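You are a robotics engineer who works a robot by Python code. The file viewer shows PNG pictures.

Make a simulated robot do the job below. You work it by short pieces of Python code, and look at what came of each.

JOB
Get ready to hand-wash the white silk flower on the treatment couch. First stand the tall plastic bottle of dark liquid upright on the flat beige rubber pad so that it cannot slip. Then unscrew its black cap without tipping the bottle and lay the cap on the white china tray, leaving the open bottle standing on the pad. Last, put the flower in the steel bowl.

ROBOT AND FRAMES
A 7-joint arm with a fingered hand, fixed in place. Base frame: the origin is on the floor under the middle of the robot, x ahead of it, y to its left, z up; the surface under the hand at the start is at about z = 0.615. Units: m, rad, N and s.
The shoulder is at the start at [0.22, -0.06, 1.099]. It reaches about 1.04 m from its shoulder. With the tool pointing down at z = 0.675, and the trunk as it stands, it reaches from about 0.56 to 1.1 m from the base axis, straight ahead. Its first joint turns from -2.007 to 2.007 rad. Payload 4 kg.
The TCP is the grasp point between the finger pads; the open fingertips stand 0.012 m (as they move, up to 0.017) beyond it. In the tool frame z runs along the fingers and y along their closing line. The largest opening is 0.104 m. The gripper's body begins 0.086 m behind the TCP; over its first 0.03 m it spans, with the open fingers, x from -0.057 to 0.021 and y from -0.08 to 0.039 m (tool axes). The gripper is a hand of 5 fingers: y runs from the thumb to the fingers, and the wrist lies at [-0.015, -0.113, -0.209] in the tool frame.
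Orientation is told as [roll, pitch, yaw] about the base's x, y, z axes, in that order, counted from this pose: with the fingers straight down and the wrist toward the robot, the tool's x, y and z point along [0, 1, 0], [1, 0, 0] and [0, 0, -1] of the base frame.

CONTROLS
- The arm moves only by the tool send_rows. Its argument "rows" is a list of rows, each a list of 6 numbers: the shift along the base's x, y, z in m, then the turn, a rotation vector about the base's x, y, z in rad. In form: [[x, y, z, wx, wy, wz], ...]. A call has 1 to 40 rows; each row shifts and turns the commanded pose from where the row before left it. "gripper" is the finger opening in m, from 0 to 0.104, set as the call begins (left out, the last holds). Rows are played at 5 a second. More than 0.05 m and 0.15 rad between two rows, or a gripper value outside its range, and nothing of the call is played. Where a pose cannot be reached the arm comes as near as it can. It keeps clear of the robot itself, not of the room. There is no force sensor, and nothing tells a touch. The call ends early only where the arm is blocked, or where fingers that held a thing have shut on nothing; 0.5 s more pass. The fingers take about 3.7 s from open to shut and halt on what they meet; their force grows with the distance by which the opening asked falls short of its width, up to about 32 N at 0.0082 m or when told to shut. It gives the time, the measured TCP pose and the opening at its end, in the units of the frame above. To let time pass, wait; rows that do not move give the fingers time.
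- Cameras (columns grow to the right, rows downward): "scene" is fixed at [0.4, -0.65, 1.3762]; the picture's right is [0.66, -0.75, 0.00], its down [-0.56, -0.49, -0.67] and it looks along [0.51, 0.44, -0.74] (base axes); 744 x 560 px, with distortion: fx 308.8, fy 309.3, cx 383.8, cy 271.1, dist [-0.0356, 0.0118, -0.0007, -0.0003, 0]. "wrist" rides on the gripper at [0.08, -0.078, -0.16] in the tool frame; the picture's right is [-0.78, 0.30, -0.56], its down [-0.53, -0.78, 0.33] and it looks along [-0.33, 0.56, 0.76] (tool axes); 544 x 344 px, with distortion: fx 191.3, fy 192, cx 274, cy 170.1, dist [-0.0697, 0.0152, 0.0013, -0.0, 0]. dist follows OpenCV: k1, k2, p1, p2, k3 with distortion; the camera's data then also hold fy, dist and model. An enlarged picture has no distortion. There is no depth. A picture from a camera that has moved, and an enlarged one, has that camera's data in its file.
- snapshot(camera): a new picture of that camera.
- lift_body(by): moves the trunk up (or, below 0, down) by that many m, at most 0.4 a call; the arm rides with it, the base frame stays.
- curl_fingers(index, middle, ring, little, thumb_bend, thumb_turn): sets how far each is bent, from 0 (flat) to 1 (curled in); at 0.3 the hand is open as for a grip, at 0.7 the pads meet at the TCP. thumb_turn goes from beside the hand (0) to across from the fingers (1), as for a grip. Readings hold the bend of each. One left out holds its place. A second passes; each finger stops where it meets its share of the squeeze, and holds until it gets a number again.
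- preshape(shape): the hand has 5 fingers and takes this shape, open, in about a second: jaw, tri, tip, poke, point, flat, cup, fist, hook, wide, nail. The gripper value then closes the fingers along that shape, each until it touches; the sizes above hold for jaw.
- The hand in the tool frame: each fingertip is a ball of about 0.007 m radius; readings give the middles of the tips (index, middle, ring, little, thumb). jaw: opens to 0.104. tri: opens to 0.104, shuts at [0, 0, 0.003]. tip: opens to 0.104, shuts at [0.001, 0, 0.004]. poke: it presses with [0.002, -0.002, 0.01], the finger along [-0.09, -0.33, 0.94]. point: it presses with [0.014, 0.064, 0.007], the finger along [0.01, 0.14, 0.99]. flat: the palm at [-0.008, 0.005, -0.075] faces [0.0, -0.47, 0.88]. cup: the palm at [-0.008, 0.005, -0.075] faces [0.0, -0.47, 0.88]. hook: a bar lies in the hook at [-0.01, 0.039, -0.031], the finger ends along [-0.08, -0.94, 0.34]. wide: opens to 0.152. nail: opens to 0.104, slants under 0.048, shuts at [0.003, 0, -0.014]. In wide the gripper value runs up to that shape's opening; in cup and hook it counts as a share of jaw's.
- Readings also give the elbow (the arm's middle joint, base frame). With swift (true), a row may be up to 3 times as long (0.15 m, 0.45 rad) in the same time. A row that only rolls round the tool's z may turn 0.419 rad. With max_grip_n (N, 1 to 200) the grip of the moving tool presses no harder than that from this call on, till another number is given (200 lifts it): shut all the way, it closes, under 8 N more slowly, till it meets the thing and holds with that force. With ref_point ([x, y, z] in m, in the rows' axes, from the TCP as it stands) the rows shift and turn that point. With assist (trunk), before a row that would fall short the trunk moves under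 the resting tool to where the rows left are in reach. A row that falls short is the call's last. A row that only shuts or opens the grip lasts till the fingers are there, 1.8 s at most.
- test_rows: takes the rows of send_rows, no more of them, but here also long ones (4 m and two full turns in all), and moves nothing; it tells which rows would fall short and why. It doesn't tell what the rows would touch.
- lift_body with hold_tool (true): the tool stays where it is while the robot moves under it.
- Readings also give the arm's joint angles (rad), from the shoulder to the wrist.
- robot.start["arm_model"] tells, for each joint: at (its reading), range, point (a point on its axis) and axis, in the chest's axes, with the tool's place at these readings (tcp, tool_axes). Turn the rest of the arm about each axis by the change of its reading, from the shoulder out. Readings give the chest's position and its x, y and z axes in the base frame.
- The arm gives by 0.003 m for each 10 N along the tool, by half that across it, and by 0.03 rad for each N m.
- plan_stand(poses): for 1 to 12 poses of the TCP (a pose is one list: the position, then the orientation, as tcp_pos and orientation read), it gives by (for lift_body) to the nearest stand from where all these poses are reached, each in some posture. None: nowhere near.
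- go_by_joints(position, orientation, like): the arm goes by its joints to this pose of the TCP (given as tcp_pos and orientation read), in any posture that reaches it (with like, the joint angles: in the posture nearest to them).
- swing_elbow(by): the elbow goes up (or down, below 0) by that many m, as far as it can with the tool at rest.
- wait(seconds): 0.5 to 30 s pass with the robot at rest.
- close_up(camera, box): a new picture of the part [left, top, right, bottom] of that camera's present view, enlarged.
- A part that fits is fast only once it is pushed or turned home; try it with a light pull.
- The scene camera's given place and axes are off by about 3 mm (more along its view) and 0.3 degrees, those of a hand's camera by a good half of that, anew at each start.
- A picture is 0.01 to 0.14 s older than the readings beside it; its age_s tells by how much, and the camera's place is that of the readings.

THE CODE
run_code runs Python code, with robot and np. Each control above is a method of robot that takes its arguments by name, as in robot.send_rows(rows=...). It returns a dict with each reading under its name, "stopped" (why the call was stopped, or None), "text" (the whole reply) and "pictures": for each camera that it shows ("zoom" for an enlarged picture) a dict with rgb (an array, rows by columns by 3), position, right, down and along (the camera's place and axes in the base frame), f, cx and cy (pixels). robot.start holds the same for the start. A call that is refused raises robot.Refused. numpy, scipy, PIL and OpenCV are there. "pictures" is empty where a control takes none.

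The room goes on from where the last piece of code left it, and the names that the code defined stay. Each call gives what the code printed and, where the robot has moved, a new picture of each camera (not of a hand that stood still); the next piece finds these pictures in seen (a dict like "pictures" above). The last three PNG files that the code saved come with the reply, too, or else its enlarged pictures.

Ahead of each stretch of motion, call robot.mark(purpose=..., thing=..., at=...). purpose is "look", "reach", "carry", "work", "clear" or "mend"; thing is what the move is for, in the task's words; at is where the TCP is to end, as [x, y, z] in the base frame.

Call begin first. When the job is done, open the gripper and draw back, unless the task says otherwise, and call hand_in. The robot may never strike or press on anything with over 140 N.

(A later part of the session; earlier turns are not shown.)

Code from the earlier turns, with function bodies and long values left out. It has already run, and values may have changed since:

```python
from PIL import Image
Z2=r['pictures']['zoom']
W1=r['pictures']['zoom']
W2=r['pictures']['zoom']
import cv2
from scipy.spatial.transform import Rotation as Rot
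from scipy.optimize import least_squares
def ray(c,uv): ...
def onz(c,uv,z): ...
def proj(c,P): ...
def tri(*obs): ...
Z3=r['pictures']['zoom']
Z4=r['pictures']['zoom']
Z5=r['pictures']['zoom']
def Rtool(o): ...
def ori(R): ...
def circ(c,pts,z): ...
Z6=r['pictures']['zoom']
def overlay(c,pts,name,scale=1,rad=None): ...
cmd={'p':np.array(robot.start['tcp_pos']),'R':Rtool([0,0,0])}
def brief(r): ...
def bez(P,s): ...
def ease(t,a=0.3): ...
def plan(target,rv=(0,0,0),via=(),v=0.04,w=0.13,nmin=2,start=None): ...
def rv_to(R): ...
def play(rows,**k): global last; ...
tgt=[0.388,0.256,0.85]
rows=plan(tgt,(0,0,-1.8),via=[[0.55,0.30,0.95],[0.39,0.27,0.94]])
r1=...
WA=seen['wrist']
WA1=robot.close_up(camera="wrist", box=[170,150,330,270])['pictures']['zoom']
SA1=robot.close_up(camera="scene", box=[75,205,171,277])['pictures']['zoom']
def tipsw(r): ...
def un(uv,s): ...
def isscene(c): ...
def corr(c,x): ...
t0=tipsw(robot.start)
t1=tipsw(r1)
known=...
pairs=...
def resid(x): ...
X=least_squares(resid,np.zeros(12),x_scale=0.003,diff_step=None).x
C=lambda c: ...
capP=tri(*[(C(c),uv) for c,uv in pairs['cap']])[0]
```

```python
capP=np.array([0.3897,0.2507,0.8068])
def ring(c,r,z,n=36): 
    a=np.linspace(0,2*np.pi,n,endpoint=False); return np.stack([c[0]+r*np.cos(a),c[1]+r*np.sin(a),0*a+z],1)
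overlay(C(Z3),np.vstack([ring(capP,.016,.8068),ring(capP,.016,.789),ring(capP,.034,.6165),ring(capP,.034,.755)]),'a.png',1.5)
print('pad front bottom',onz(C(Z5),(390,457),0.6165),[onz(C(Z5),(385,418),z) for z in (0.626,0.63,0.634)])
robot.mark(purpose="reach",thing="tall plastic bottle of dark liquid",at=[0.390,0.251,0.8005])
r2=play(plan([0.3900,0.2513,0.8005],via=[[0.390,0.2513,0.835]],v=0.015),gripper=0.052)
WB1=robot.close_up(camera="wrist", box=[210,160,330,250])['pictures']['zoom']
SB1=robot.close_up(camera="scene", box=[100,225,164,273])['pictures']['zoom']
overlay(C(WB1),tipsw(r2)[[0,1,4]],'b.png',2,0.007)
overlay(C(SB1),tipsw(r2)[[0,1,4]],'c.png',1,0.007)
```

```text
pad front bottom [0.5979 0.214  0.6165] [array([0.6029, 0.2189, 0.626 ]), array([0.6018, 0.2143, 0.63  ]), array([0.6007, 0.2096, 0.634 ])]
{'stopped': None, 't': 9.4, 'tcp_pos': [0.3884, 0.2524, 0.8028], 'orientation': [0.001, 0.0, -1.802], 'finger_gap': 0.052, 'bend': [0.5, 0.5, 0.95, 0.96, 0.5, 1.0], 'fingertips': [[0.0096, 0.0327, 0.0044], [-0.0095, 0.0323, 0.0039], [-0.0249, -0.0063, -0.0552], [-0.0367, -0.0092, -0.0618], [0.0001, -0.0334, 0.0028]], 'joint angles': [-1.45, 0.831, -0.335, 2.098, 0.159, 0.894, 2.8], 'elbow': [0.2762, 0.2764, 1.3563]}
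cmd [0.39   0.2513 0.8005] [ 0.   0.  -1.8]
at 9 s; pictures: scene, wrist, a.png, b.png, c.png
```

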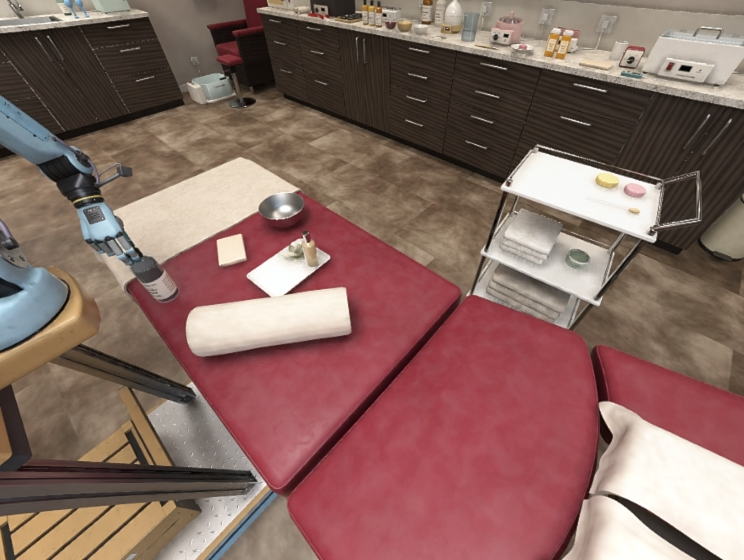

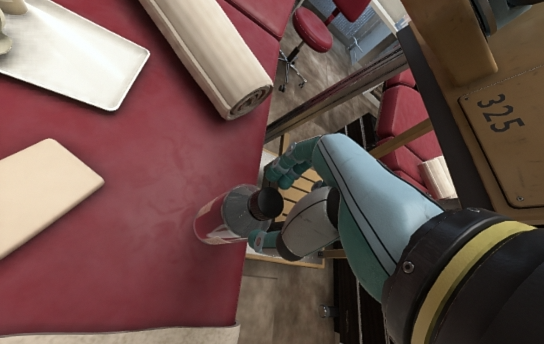

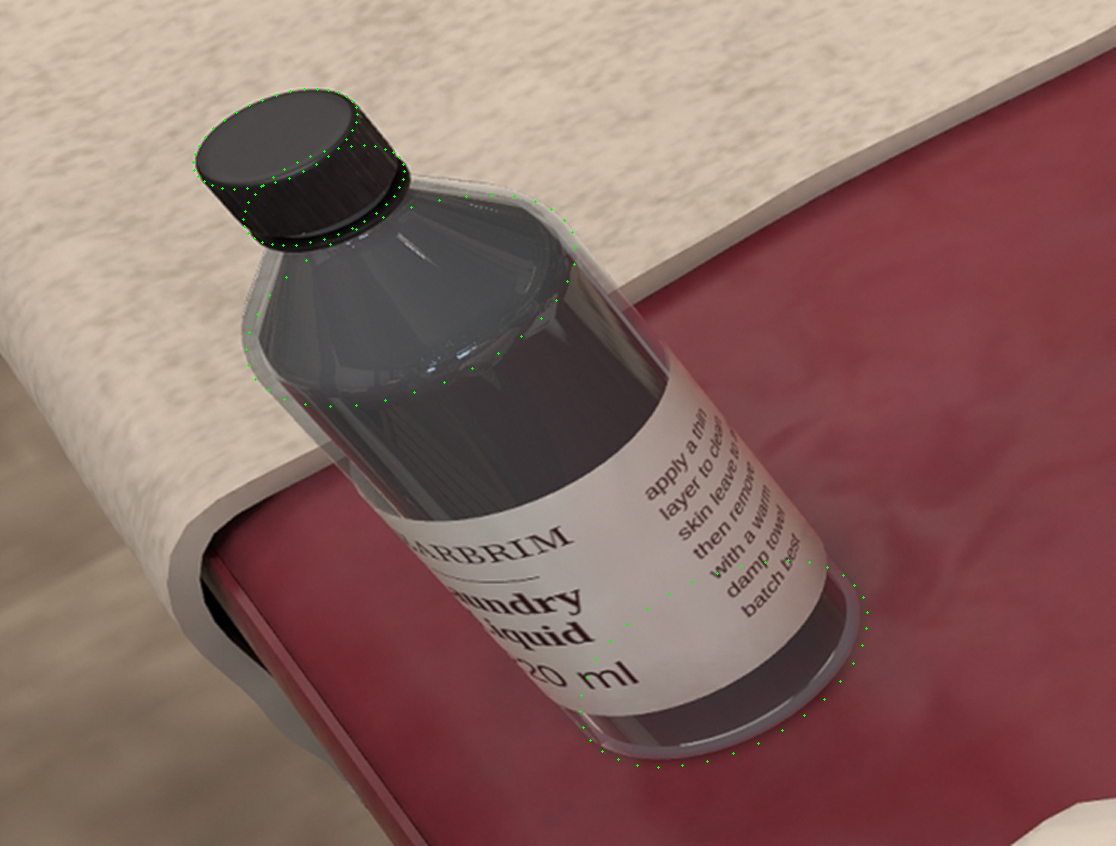

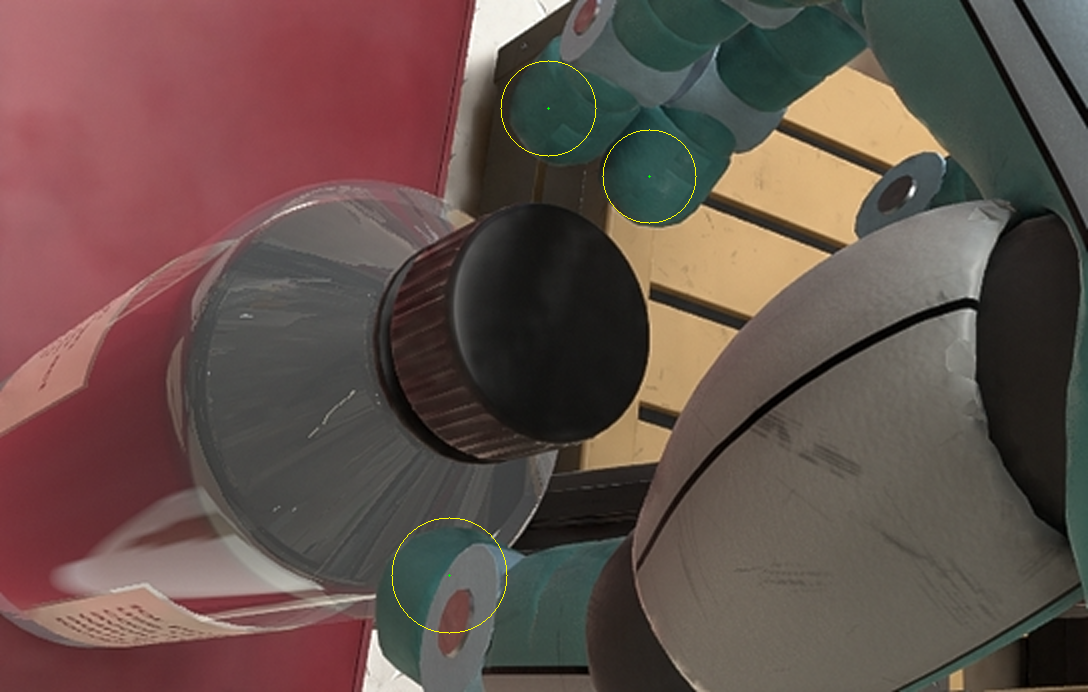

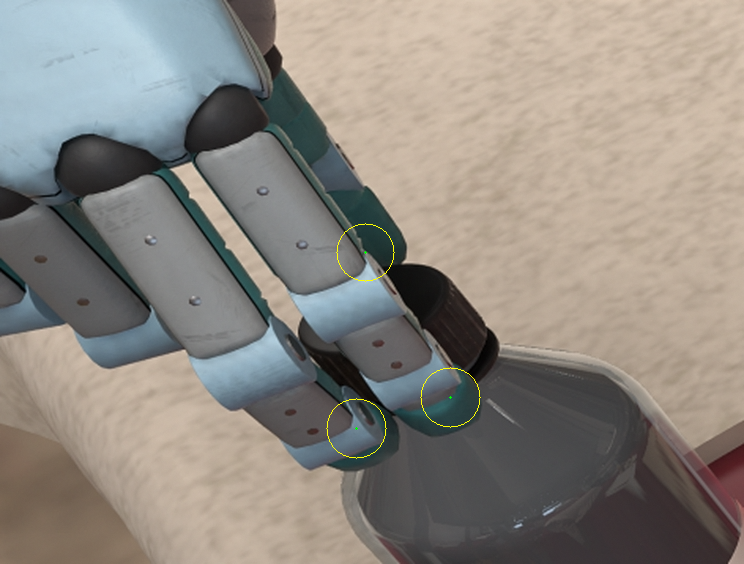

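```python
print('cap wrist',circ(C(WB1),[un(p,2) for p in [(540,204),(615,240),(649,330),(625,412),(555,443),(485,405),(453,310),(478,228)]],capP[2]))
robot.mark(purpose="reach",thing="tall plastic bottle of dark liquid",at=[0.390,0.251,0.802])
r3=play([[0.0012,-0.0008,-0.001,0,0,0],[0]*6,[0]*6,[0]*6,[0]*6],gripper=0.0)
WC1=robot.close_up(camera="wrist", box=[180,160,320,250])['pictures']['zoom']
SC1=robot.close_up(camera="scene", box=[120,240,190,310])['pictures']['zoom']
overlay(C(WC1),tipsw(r3)[[0,1,4]],'b.png',2,0.007)
overlay(C(SC1),np.vstack([ring(capP,.016,.8068),ring(capP,.016,.789),ring(capP,.034,.6165),ring(capP,.034,.755)]),'c.png',1.5)
```

```text
cap wrist (array([0.3898, 0.2522, 0.0156]), np.float64(0.0004516588711758109))
{'stopped': None, 't': 11.0, 'tcp_pos': [0.39, 0.2518, 0.8015], 'orientation': [0.001, 0.0, -1.802], 'finger_gap': 0.0226, 'bend': [0.61, 0.62, 0.97, 0.98, 0.61, 1.0], 'fingertips': [[0.0092, 0.0185, 0.0043], [-0.0084, 0.0181, 0.0041], [-0.0251, -0.0072, -0.0589], [-0.0361, -0.0073, -0.065], [-0.0002, -0.0203, 0.0029]], 'joint angles': [-1.47, 0.838, -0.361, 2.098, 0.182, 0.895, 2.772], 'elbow': [0.2697, 0.2741, 1.3547]}
cmd [0.3912 0.2505 0.7995] [ 0.   0.  -1.8]
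at 11 s; pictures: scene, wrist, b.png, c.png
```

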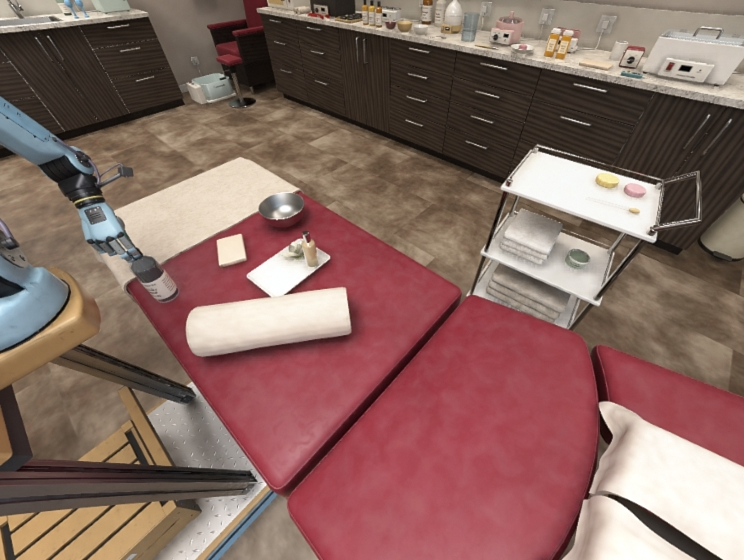

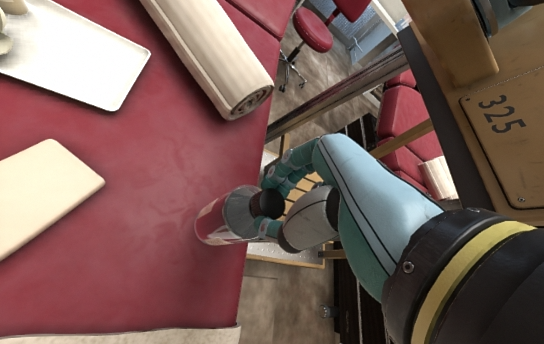

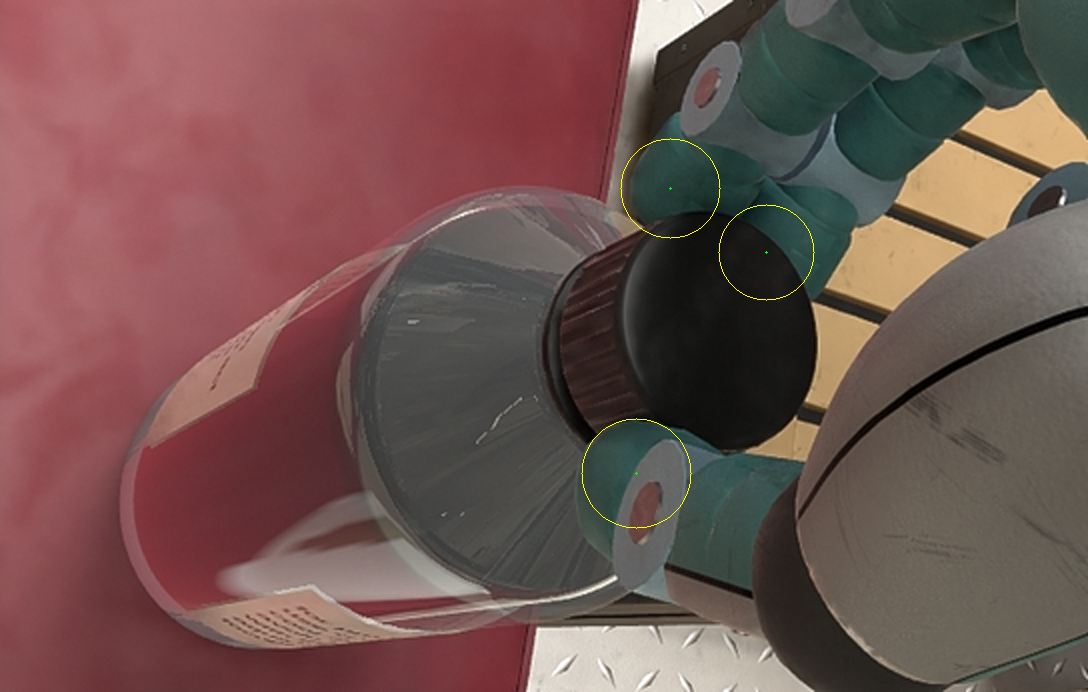

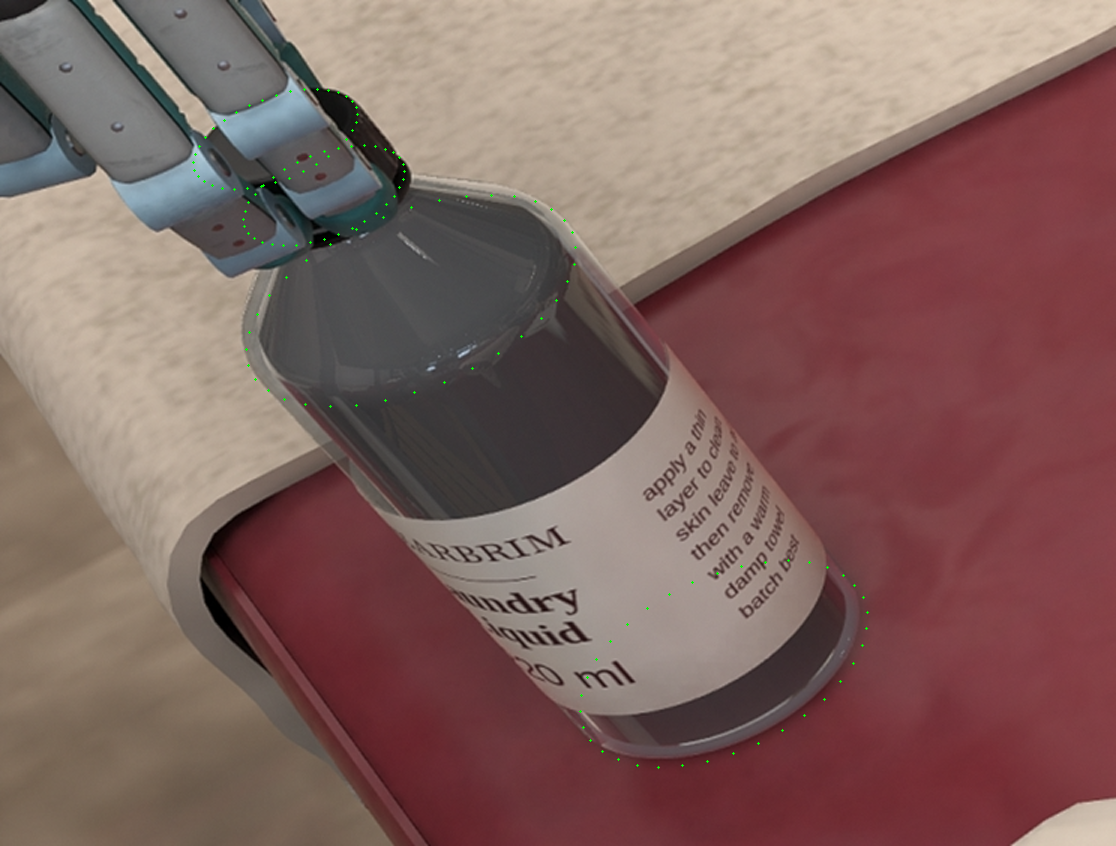

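```python
padC=np.array([0.6294,0.2755])
s=cmd['p'].copy()
rows=plan([padC[0]+0.001,padC[1]-0.001,0.823],(0,0,-0.4),via=[s+[0,0,0.06],s+[0.03,0,0.075],[padC[0]-0.03,padC[1],0.86],[padC[0]+0.001,padC[1]-0.001,0.86]],v=0.022)
t=robot.test_rows(rows=rows+[[0,0,-0.012,0,0,0]]+[[0,0,0,0,0,0.6]]*12)['text']; print(len(rows),t)
robot.mark(purpose="carry",thing="tall plastic bottle of dark liquid",at=[0.6294,0.2755,0.815])
r4=play(rows)
WD1=robot.close_up(camera="wrist", box=[180,160,320,250])['pictures']['zoom']
SD1=robot.close_up(camera="scene", box=[180,185,270,275])['pictures']['zoom']
def bottle_pts(c,top): return np.vstack([ring(c,.016,top),ring(c,.016,top-0.0178),ring(c,.034,top-0.1903),ring(c,.034,top-0.0518)])
tp=np.array(r4['tcp_pos'])
overlay(C(WD1),tipsw(r4)[[0,1,4]],'b.png',2,0.007)
overlay(C(SD1),bottle_pts(tp,tp[2]+0.0053),'c.png',1.5)
```

```text
19 every row is in reach
fingertips at the last pose, as now bent (base frame): [[0.643, 0.26, 0.809], [0.627, 0.256, 0.809], [0.603, 0.275, 0.871], [0.592, 0.273, 0.877], [0.624, 0.295, 0.81]]
{'stopped': None, 't': 15.6, 'tcp_pos': [0.6292, 0.2749, 0.8242], 'orientation': [-0.002, 0.005, -2.197], 'finger_gap': 0.0175, 'bend': [0.59, 0.65, 1.0, 1.0, 0.61, 1.0], 'fingertips': [[0.0095, 0.021, 0.0038], [-0.013, 0.0135, 0.0029], [-0.0256, -0.0047, -0.0665], [-0.0372, -0.0064, -0.0701], [0.0023, -0.0181, 0.0022]], 'joint angles': [-1.061, 1.031, -0.482, 1.511, 0.25, 1.318, 2.714], 'elbow': [0.4206, 0.2642, 1.2854]}
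cmd [0.6304 0.2745 0.823 ] [ 0.   0.  -2.2]
at 16 s; pictures: scene, wrist, b.png, c.png
```

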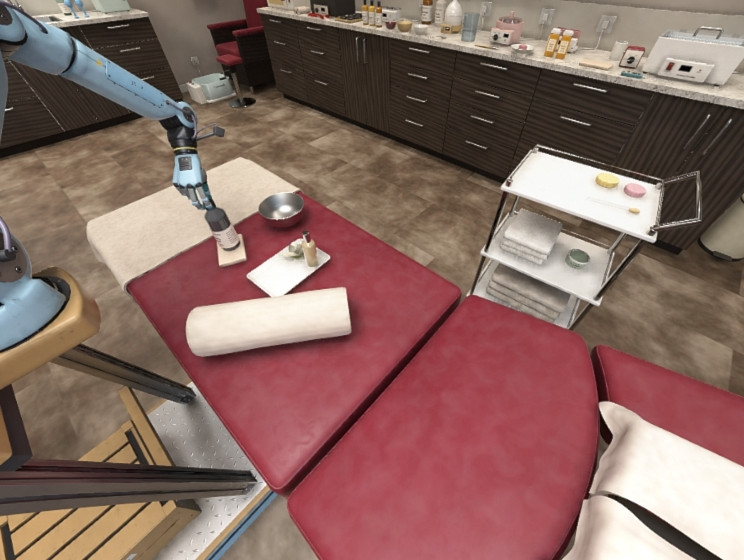

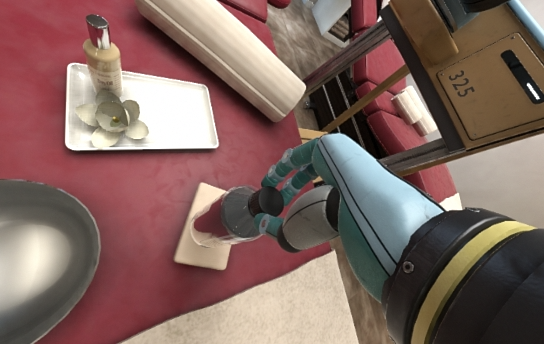

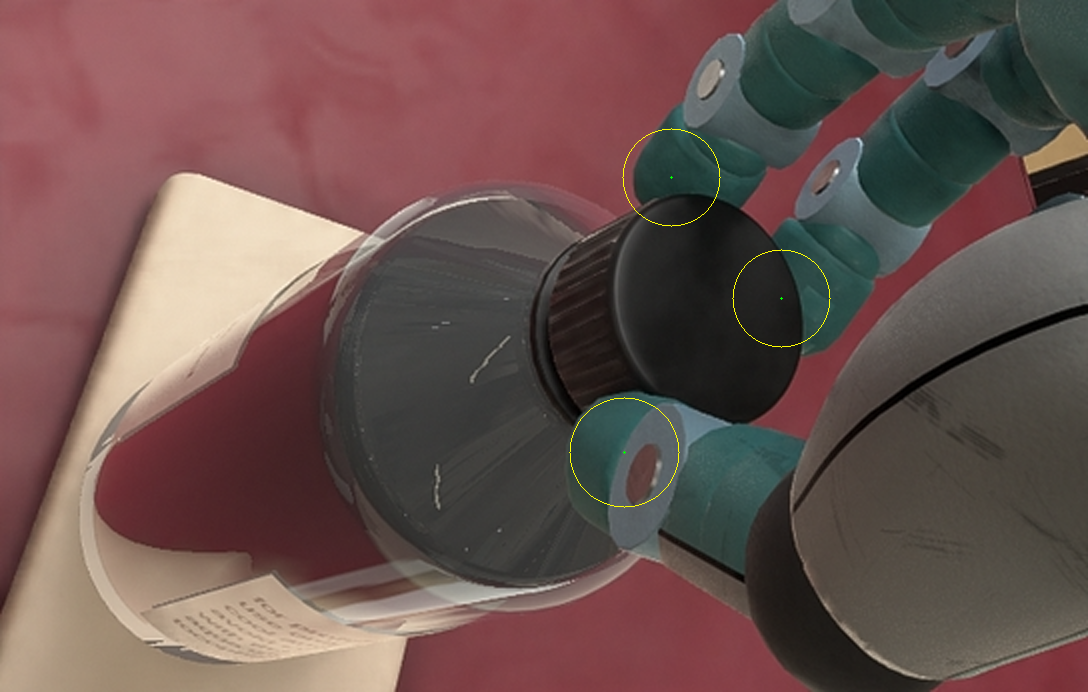

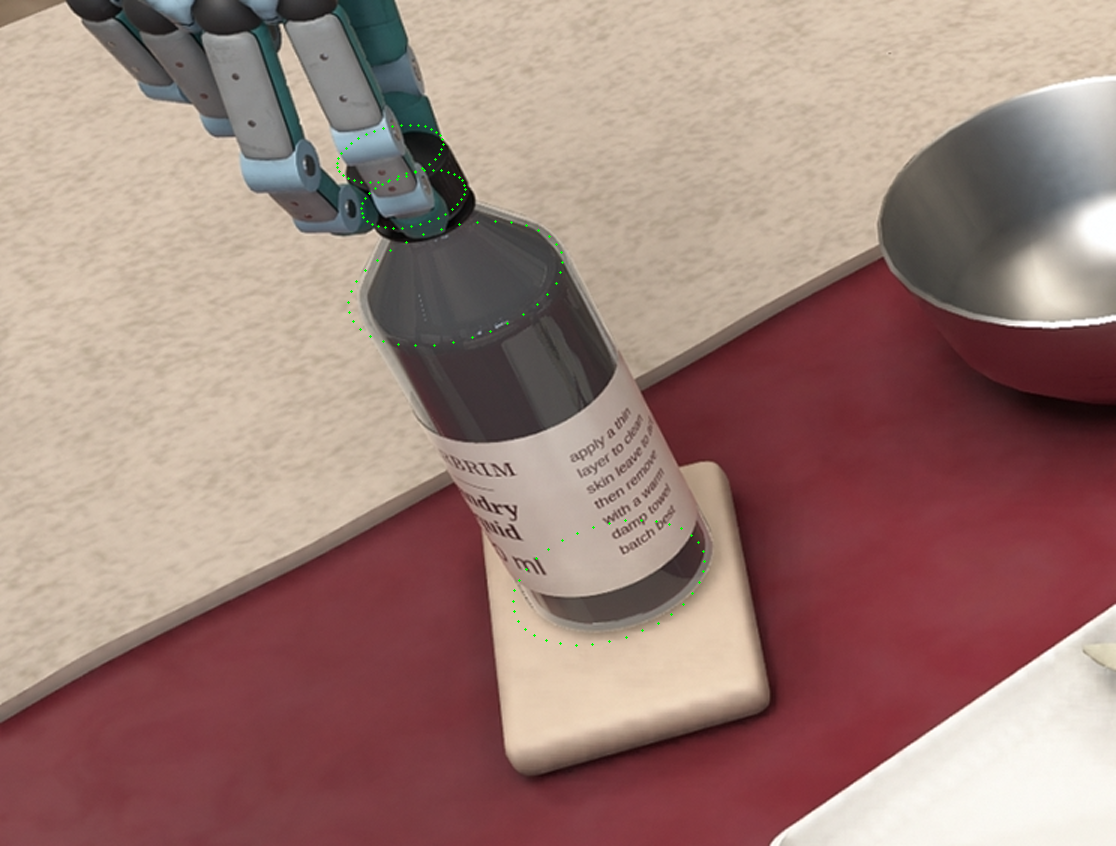

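```python
wb=[un(p,2) for p in [(100,432),(85,470),(80,520),(90,570),(115,617),(150,645),(200,660)]]
sb=[un(p,1.5) for p in [(535,610),(565,628),(605,633),(650,622),(690,595),(712,560)]]
best=min(((np.linalg.norm(circ(C(WD1),wb,z)[0][:2]-circ(C(SD1),sb,z)[0][:2]),z) for z in np.arange(0.63,0.65,0.001)))
zb=0.638
b1=circ(C(WD1),wb,zb)[0]; b2=circ(C(SD1),sb,zb)[0]; print(best,b1,b2)
ct=circ(C(WD1),[un(p,2) for p in [(695,195),(765,230),(803,320),(790,385),(745,421),(635,365),(612,290),(635,222)]],0.8285)[0]; print('cap',ct)
foot=(b1[:2]+b2[:2])/2
d=np.clip(padC-foot,-0.01,0.01); print('shift',d)
# foot to the pad's middle, then the cap over the foot as it touches down
e=np.clip(padC-ct[:2],-0.006,0.006)-d
robot.mark(purpose="carry",thing="tall plastic bottle of dark liquid",at=[0.628,0.2755,0.815])
rows=[[d[0]*.5,d[1]*.5,-0.002,0,0,0],[d[0]*.5,d[1]*.5,-0.003,0,0,0],[0,0,-0.003,0,0,0],[e[0]*.3,e[1]*.3,-0.002,0,0,0],[e[0]*.4,e[1]*.4,-0.001,0,0,0],[e[0]*.3,e[1]*.3,-0.0005,0,0,0]]
r5=play(rows)
WE1=robot.close_up(camera="wrist", box=[170,160,320,270])['pictures']['zoom']
SE1=robot.close_up(camera="scene", box=[180,185,270,275])['pictures']['zoom']
overlay(C(WE1),bottle_pts(padC,0.8203),'b.png',2)
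overlay(C(SE1),bottle_pts(padC,0.8203),'c.png',1.5)
```

```text
(np.float64(0.0007984116702292623), np.float64(0.638)) [0.6342 0.2766 0.0353] [0.635  0.2765 0.0323]
cap [0.628  0.2724 0.0152]
shift [-0.0052 -0.001 ]
{'stopped': None, 't': 18.1, 'tcp_pos': [0.6314, 0.2797, 0.8192], 'orientation': [-0.001, 0.003, -2.196], 'finger_gap': 0.0184, 'bend': [0.62, 0.64, 1.0, 1.0, 0.62, 1.0], 'fingertips': [[0.0091, 0.018, 0.0025], [-0.0088, 0.015, 0.0041], [-0.0256, -0.0047, -0.0665], [-0.0372, -0.0064, -0.0701], [-0.0015, -0.0195, 0.0022]], 'joint angles': [-1.059, 1.045, -0.48, 1.492, 0.253, 1.321, 2.717], 'elbow': [0.4223, 0.2662, 1.2799]}
cmd [0.6318 0.2776 0.8115] [ 0.   0.  -2.2]
at 18 s; pictures: scene, wrist, b.png, c.png
```

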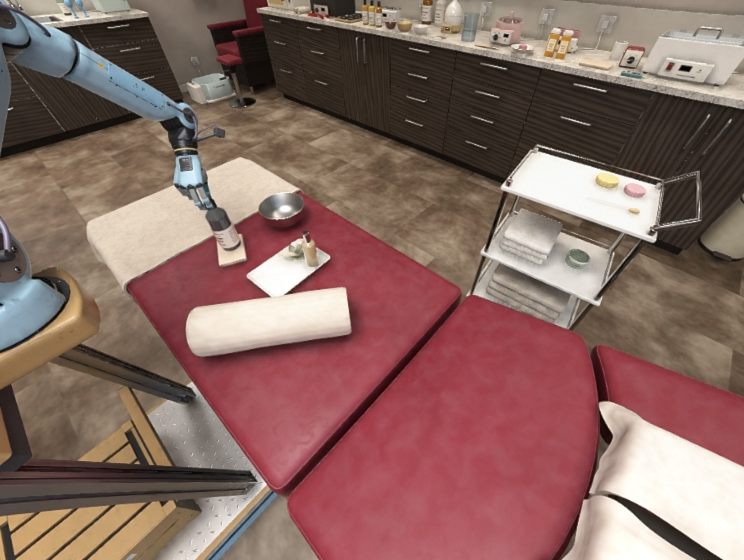

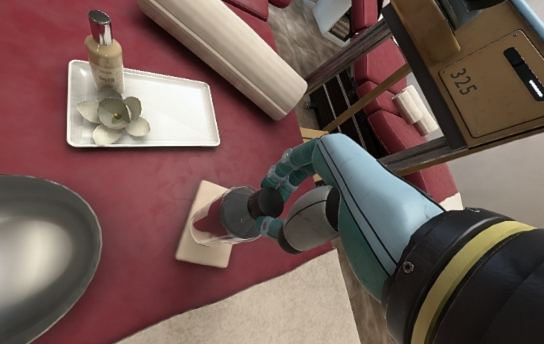

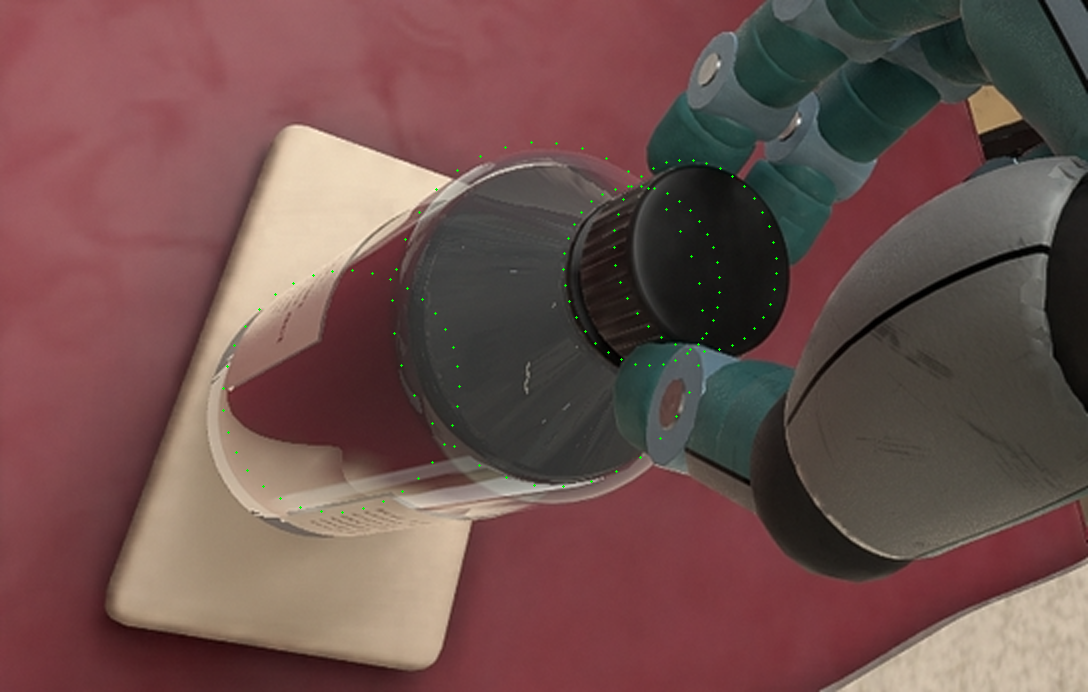

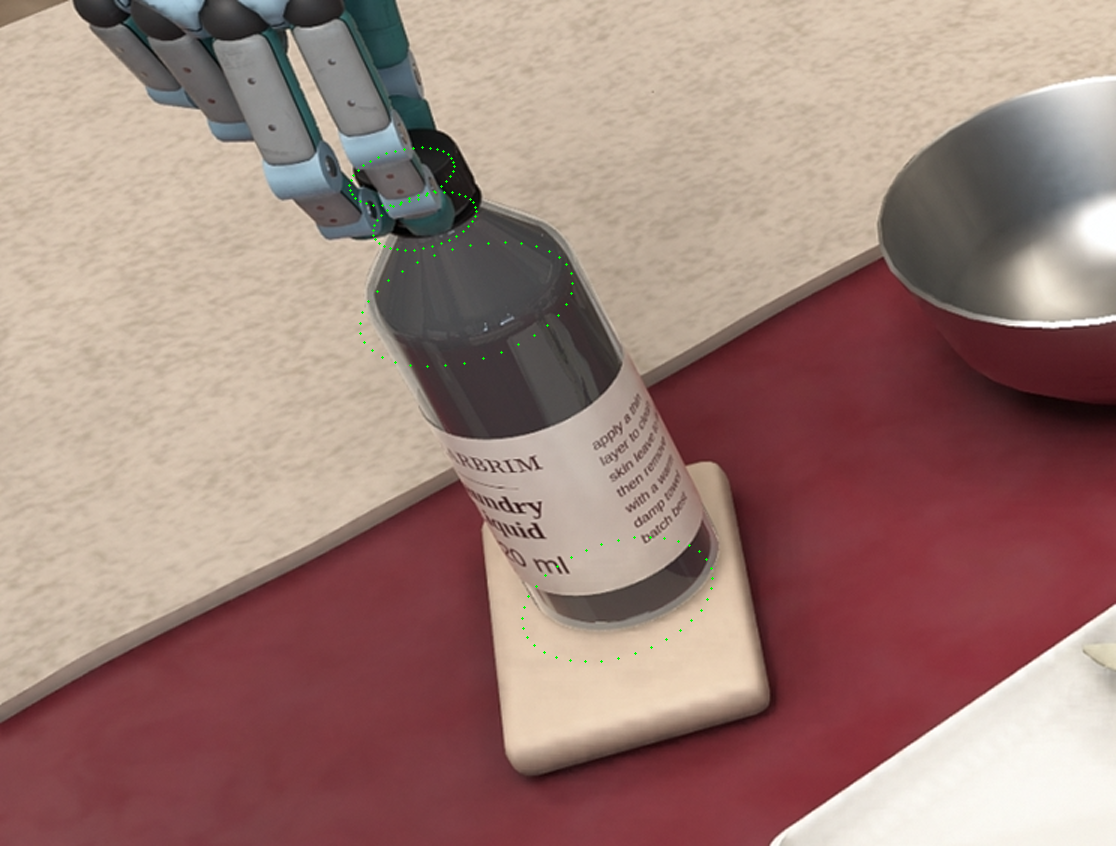

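```python
def fitring(obs,r=None,z0=0.63,c0=padC):
    def f(q):
        out=[]
        for c,pts in obs:
            P=np.array([onz(c,p,q[2])[:2] for p in pts]); out+=list(np.linalg.norm(P-q[:2],axis=1)-(r if r else q[3]))
        return out
    s=least_squares(f,[c0[0],c0[1],z0]+([] if r else [0.02])); return s.x,round(float(np.abs(s.fun).max()),4)
print('ref foot',fitring([(C(Z3),[(400,497),(440,506),(490,500),(540,472),(570,432)]),(C(WC1),[un(p,2) for p in [(140,428),(124,465),(120,510),(130,555),(155,595),(185,620),(225,641)]])],c0=capP))
wb=[un(p,2) for p in [(213,380),(207,410),(210,450),(225,487),(252,515),(285,532)]]
sb=[un(p,1.5) for p in [(545,612),(570,626),(610,631),(655,620),(695,593),(718,555)]]
print('foot',fitring([(C(WE1),wb),(C(SE1),sb)]))
wc=[un(p,2) for p in [(697,164),(755,190),(789,265),(775,330),(730,356),(655,315),(632,245),(650,187)]]
sc=[un(p,1.5) for p in [(415,128),(440,131),(457,146),(355,174)]]
print('cap',fitring([(C(WE1),wc),(C(SE1),sc)],z0=0.825),fitring([(C(WE1),wc)],r=0.0156,z0=0.825))
for k,uv in (('padD',(287,124)),('padC',None),('padA',(435,667)),('padB',(108,615))): pass
for k,uv in (('padC',(286,126)),('padA',(434,665)),('padB',(109,614))):
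    print(k,tri(*[(C(c),u) for c,u in pairs[k]],(C(WE1),un(uv,2))))
WE2=robot.close_up(camera="wrist", box=[50,0,230,160])['pictures']['zoom']
WE3=robot.close_up(camera="wrist", box=[60,75,170,155])['pictures']['zoom']
SE2=robot.close_up(camera="scene", box=[200,225,264,273])['pictures']['zoom']
Image.fromarray(WE2['rgb']).resize((1088,692),Image.BICUBIC).save('a.png')
Image.fromarray(WE3['rgb']).resize((1088,692),Image.BICUBIC).save('b.png')
Image.fromarray(SE2['rgb']).save('c.png')
```

```text
ref foot (array([0.3894, 0.2523, 0.6146, 0.0325]), 0.0012)
foot (array([0.6378, 0.2813, 0.6331, 0.0316]), 0.0014)
cap (array([0.6316, 0.277 , 0.8266, 0.0155]), 0.0028) (array([0.6291, 0.2772, 0.8242]), 0.0004)
padC (array([0.6393, 0.1951, 0.6264]), [0.0012, 0.0016, 0.0009, 0.0026])
padA (array([0.6177, 0.3545, 0.6303]), [0.001, 0.0016, 0.0001, 0.0021])
padB (array([0.6958, 0.3186, 0.629 ]), [0.0008, 0.001, 0.0016])
at 18 s; pictures: a.png, b.png, c.png
```

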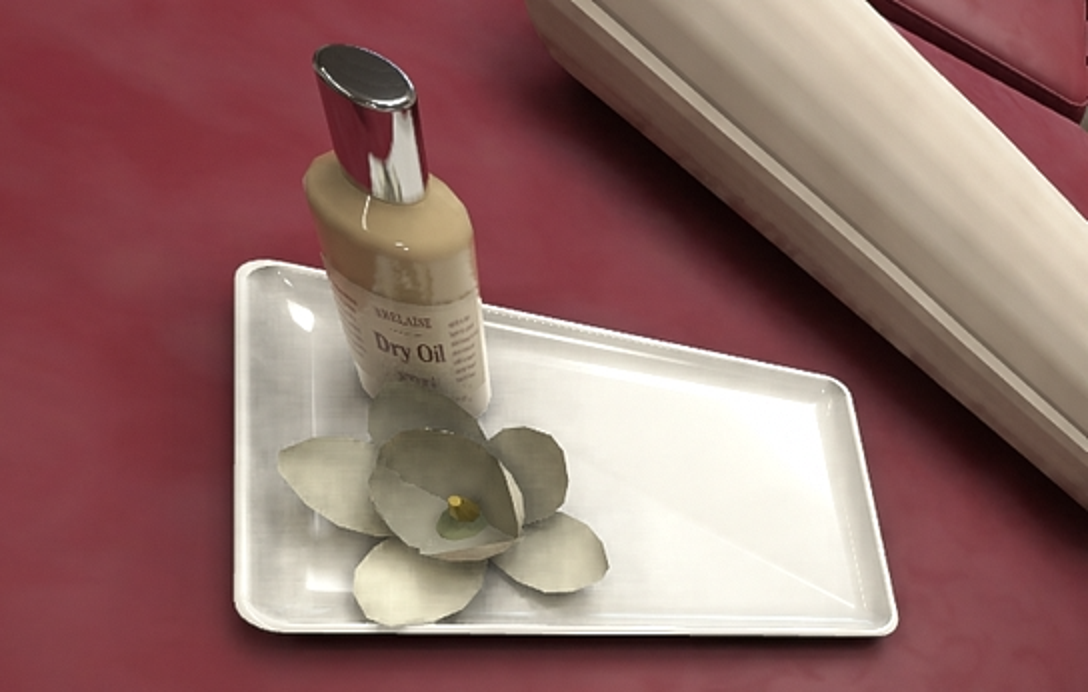

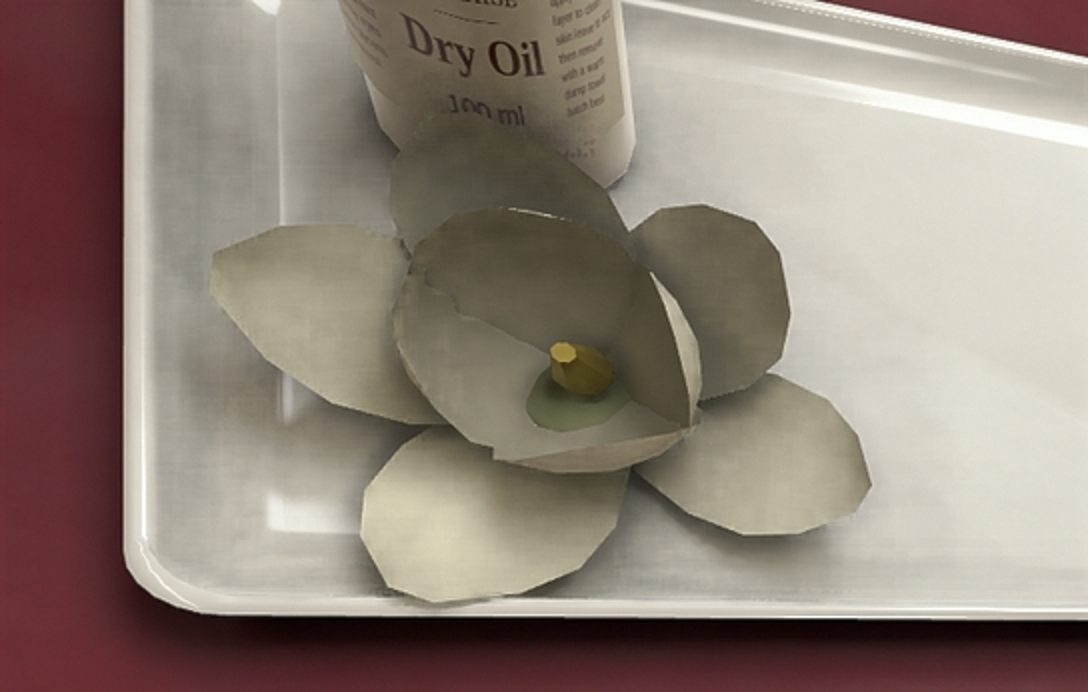

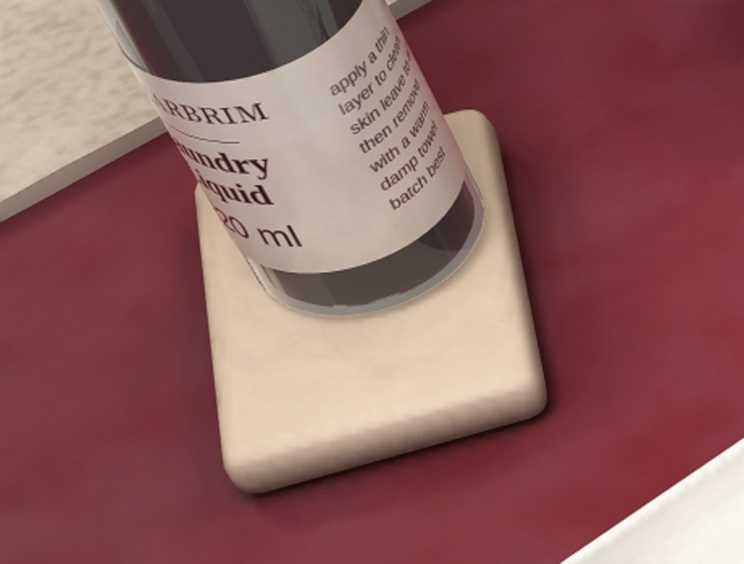

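```python
robot.mark(purpose="carry",thing="tall plastic bottle of dark liquid",at=[0.637,0.282,0.819])
play(plan(cmd['p']+[0.006,0.004,0.005],nmin=3))
r6=play([[0]*6],gripper=0.042)
WF1=robot.close_up(camera="wrist", box=[170,160,320,270])['pictures']['zoom']
SF1=robot.close_up(camera="scene", box=[180,185,270,275])['pictures']['zoom']
bc=np.array([0.637,0.281])
overlay(C(WF1),bottle_pts(bc,0.824),'b.png',2)
overlay(C(SF1),bottle_pts(bc,0.824),'c.png',1.5)
```

```text
{'stopped': None, 't': 19.3, 'tcp_pos': [0.6379, 0.2827, 0.8194], 'orientation': [-0.002, 0.001, -2.196], 'finger_gap': 0.0184, 'bend': [0.61, 0.65, 1.0, 1.0, 0.6, 1.0], 'fingertips': [[0.0088, 0.0195, 0.0029], [-0.0085, 0.0138, 0.0038], [-0.0256, -0.0047, -0.0665], [-0.0372, -0.0064, -0.0701], [0.0019, -0.0192, 0.0028]], 'joint angles': [-1.051, 1.058, -0.478, 1.463, 0.251, 1.34, 2.716], 'elbow': [0.4293, 0.2679, 1.2779]}
cmd [0.6378 0.2816 0.8165] [ 0.   0.  -2.2]
{'stopped': None, 't': 21.2, 'tcp_pos': [0.6381, 0.283, 0.8187], 'orientation': [0.0, 0.004, -2.199], 'finger_gap': 0.0434, 'bend': [0.53, 0.54, 0.96, 0.96, 0.52, 1.0], 'fingertips': [[0.01, 0.0283, 0.0043], [-0.0091, 0.0288, 0.0032], [-0.0247, -0.0071, -0.0561], [-0.0368, -0.0081, -0.0618], [-0.0004, -0.0287, 0.0026]], 'joint angles': [-1.051, 1.058, -0.48, 1.464, 0.253, 1.335, 2.717], 'elbow': [0.4293, 0.2679, 1.2779]}
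cmd [0.6378 0.2816 0.8165] [ 0.   0.  -2.2]
at 21 s; pictures: scene, wrist, b.png, c.png
```

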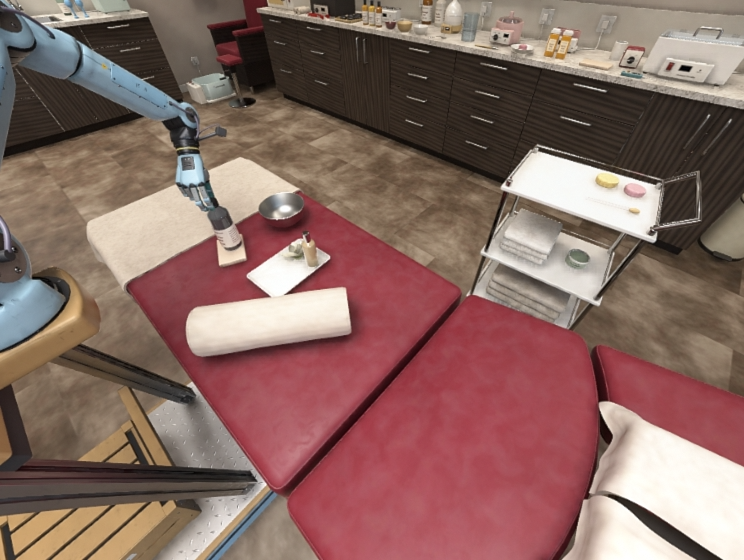

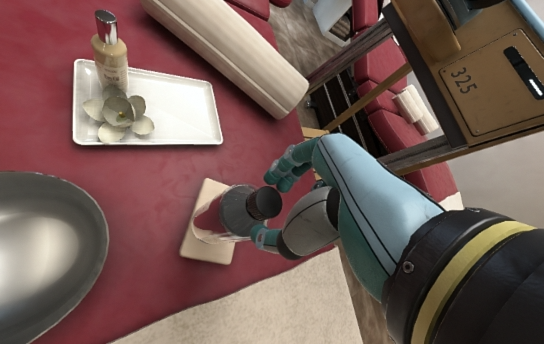

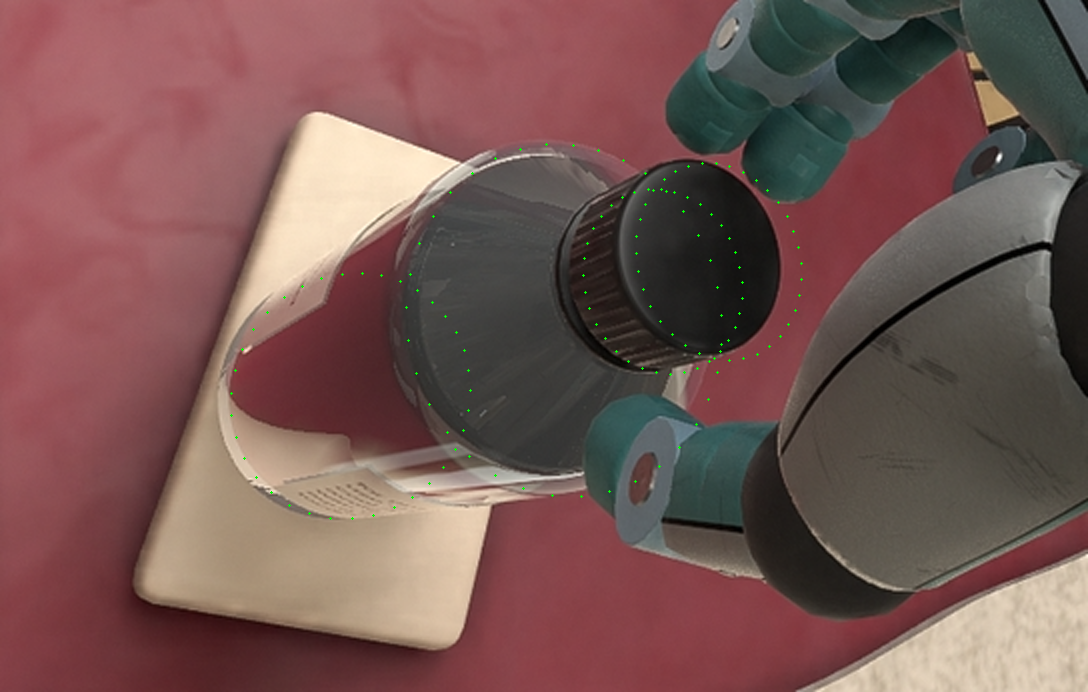

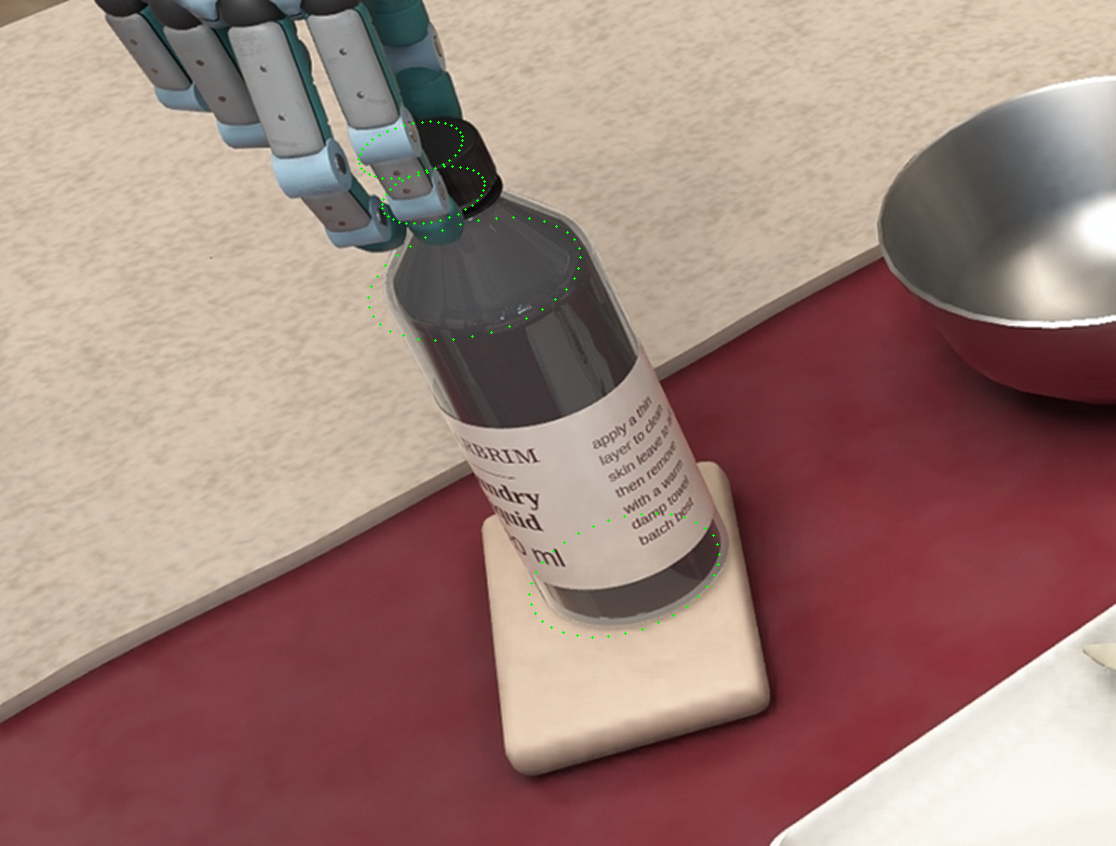

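```python
wb=[un(p,2) for p in [(225,360),(218,395),(221,430),(235,467),(262,497),(295,514)]]
sb=[un(p,1.5) for p in [(552,607),(578,622),(618,628),(662,617),(703,589),(727,550)]]
print('foot',fitring([(C(WF1),wb),(C(SF1),sb)]))
wc=[un(p,2) for p in [(690,159),(745,184),(780,262),(766,325),(715,354),(645,315),(618,240),(638,182)]]
sc=[un(p,1.5) for p in [(425,120),(450,117),(470,122),(479,135),(468,153),(445,166)]]
print('cap',fitring([(C(WF1),wc),(C(SF1),sc)],z0=0.825),fitring([(C(WF1),wc)],r=0.0156,z0=0.825))
print('ref',fitring([(C(WB1),[un(p,2) for p in [(540,204),(615,240),(649,330),(625,412),(555,443),(485,405),(453,310),(478,228)]])],r=0.0156,z0=0.8,c0=capP))
for z in (0.631,0.634):
    print(z,'scene foot',circ(C(SF1),sb,z)[0],'wrist foot',circ(C(WF1),wb,z)[0])
print('pad scene',[onz(C(SF1),un(p,1.5),0.629)[:2] for p in [(483,522),(720,463),(766,690),(512,762)]])
print('pad wrist',[onz(C(WF1),un(p,2),0.629)[:2] for p in [(455,645),(135,594),(308,113)]])
def topview(c,z,x0,x1,y0,y1,name,res=0.0003):
    xs=np.arange(x1,x0,-res); ys=np.arange(y1,y0,-res)
    G=np.stack(np.meshgrid(xs,ys,indexing='ij'),-1).reshape(-1,2)
    uv=proj(c,np.c_[G,np.full(len(G),z)]).reshape(len(xs),len(ys),2).astype(np.float32)
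    im=cv2.remap(np.ascontiguousarray(c['rgb']),uv[...,0],uv[...,1],cv2.INTER_CUBIC)
    if name: Image.fromarray(im).save(name)
    return im
Image.fromarray(np.hstack([topview(C(SF1),0.632,0.54,0.72,0.18,0.37,None),topview(C(WF1),0.632,0.54,0.72,0.18,0.37,None)])).save('a.png')
```

```text
foot (array([0.6417, 0.2811, 0.6336, 0.0327]), 0.001)
cap (array([0.641 , 0.2795, 0.824 , 0.0159]), 0.0011) (array([0.6399, 0.2797, 0.8233]), 0.0005)
ref (array([0.3896, 0.2521, 0.8065]), 0.0005)
0.631 scene foot [0.6424 0.2841 0.0326] wrist foot [0.6393 0.2805 0.0344]
0.634 scene foot [0.6414 0.2803 0.0325] wrist foot [0.6403 0.2806 0.0341]
pad scene [array([0.6177, 0.3546]), array([0.697 , 0.3164]), array([0.6395, 0.1912]), array([0.5597, 0.2276])]
pad wrist [array([0.6175, 0.3551]), array([0.6967, 0.3194]), array([0.6393, 0.196 ])]
at 21 s; pictures: a.png
```

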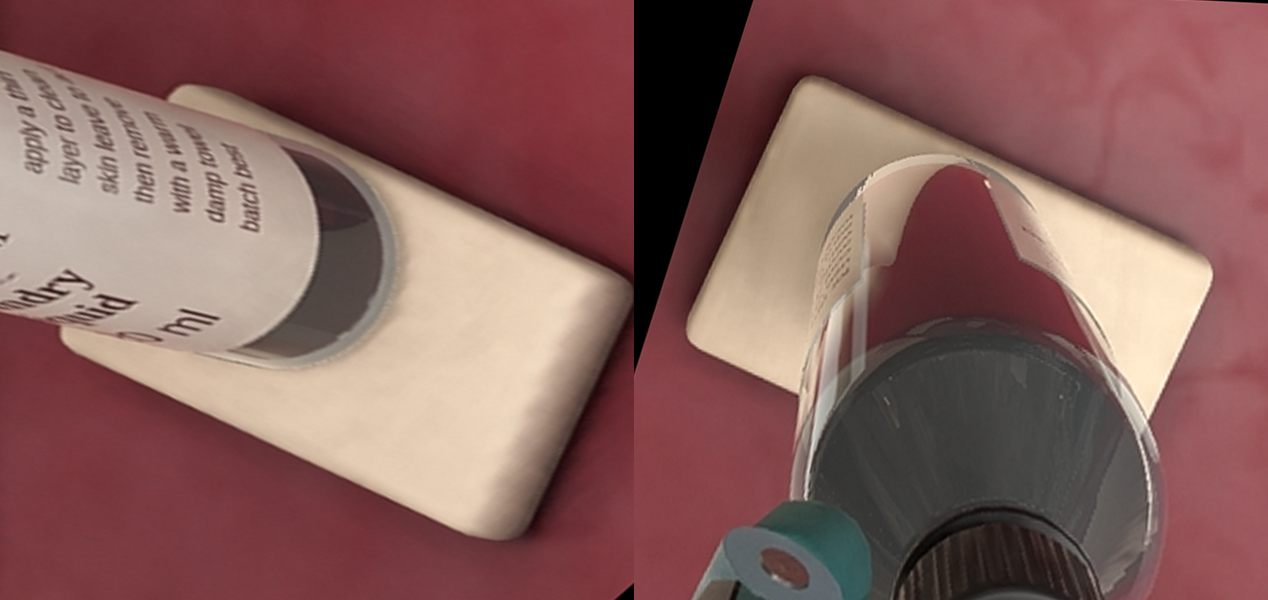

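```python
bc=np.array([0.6403,0.2798])
robot.mark(purpose="reach",thing="black cap",at=[0.6403,0.2798,0.8185])
r7=play([[0.0022,-0.003,0,0,0,0],[0]*6,[0]*6,[0]*6],gripper=0.0)
robot.mark(purpose="work",thing="black cap",at=[0.6403,0.2798,0.8185])
r8=play([[0,0,-0.0025,0,0,0],[0,0,-0.002,0,0,0.03],[0,0,0,0,0,0.07]]+[[0,0,0,0,0,0.11]]*5+[[0,0,0,0,0,0.05]])
def look(top=0.824,tag=''):
    global Wz,Sz
    Wz=robot.close_up(camera="wrist", box=[170,160,320,270])['pictures']['zoom']
    Sz=robot.close_up(camera="scene", box=[180,185,270,275])['pictures']['zoom']
    overlay(C(Wz),np.vstack([ring(bc,.0156,top),ring(bc,.034,0.634)]),'b.png',2)
    overlay(C(Sz),bottle_pts(bc+[0.001,0],0.824),'c.png',1.5)
look()
```

```text
{'stopped': None, 't': 22.6, 'tcp_pos': [0.6398, 0.2804, 0.8191], 'orientation': [0.0, 0.004, -2.199], 'finger_gap': 0.027, 'bend': [0.61, 0.63, 0.96, 0.97, 0.58, 1.0], 'fingertips': [[0.0095, 0.0185, 0.0039], [-0.0089, 0.0168, 0.0038], [-0.025, -0.0066, -0.057], [-0.0365, -0.0082, -0.0633], [0.0004, -0.021, 0.0018]], 'joint angles': [-1.047, 1.059, -0.48, 1.464, 0.251, 1.333, 2.712], 'elbow': [0.4291, 0.2645, 1.2804]}
cmd [0.64   0.2786 0.8165] [ 0.   0.  -2.2]
{'stopped': None, 't': 25.1, 'tcp_pos': [0.6397, 0.2803, 0.8178], 'orientation': [0.003, 0.004, -1.509], 'finger_gap': 0.0197, 'bend': [0.61, 0.66, 1.0, 1.0, 0.6, 0.99], 'fingertips': [[0.0094, 0.0186, 0.0044], [-0.0079, 0.0138, 0.0029], [-0.024, -0.004, -0.0657], [-0.0381, -0.0063, -0.0695], [0.0045, -0.02, 0.0026]], 'joint angles': [-1.178, 0.995, -0.483, 1.641, -0.068, 1.023, 2.363], 'elbow': [0.3793, 0.2784, 1.3017]}
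cmd [0.64   0.2786 0.812 ] [ 0.   0.  -1.5]
at 25 s; pictures: scene, wrist, b.png, c.png
```

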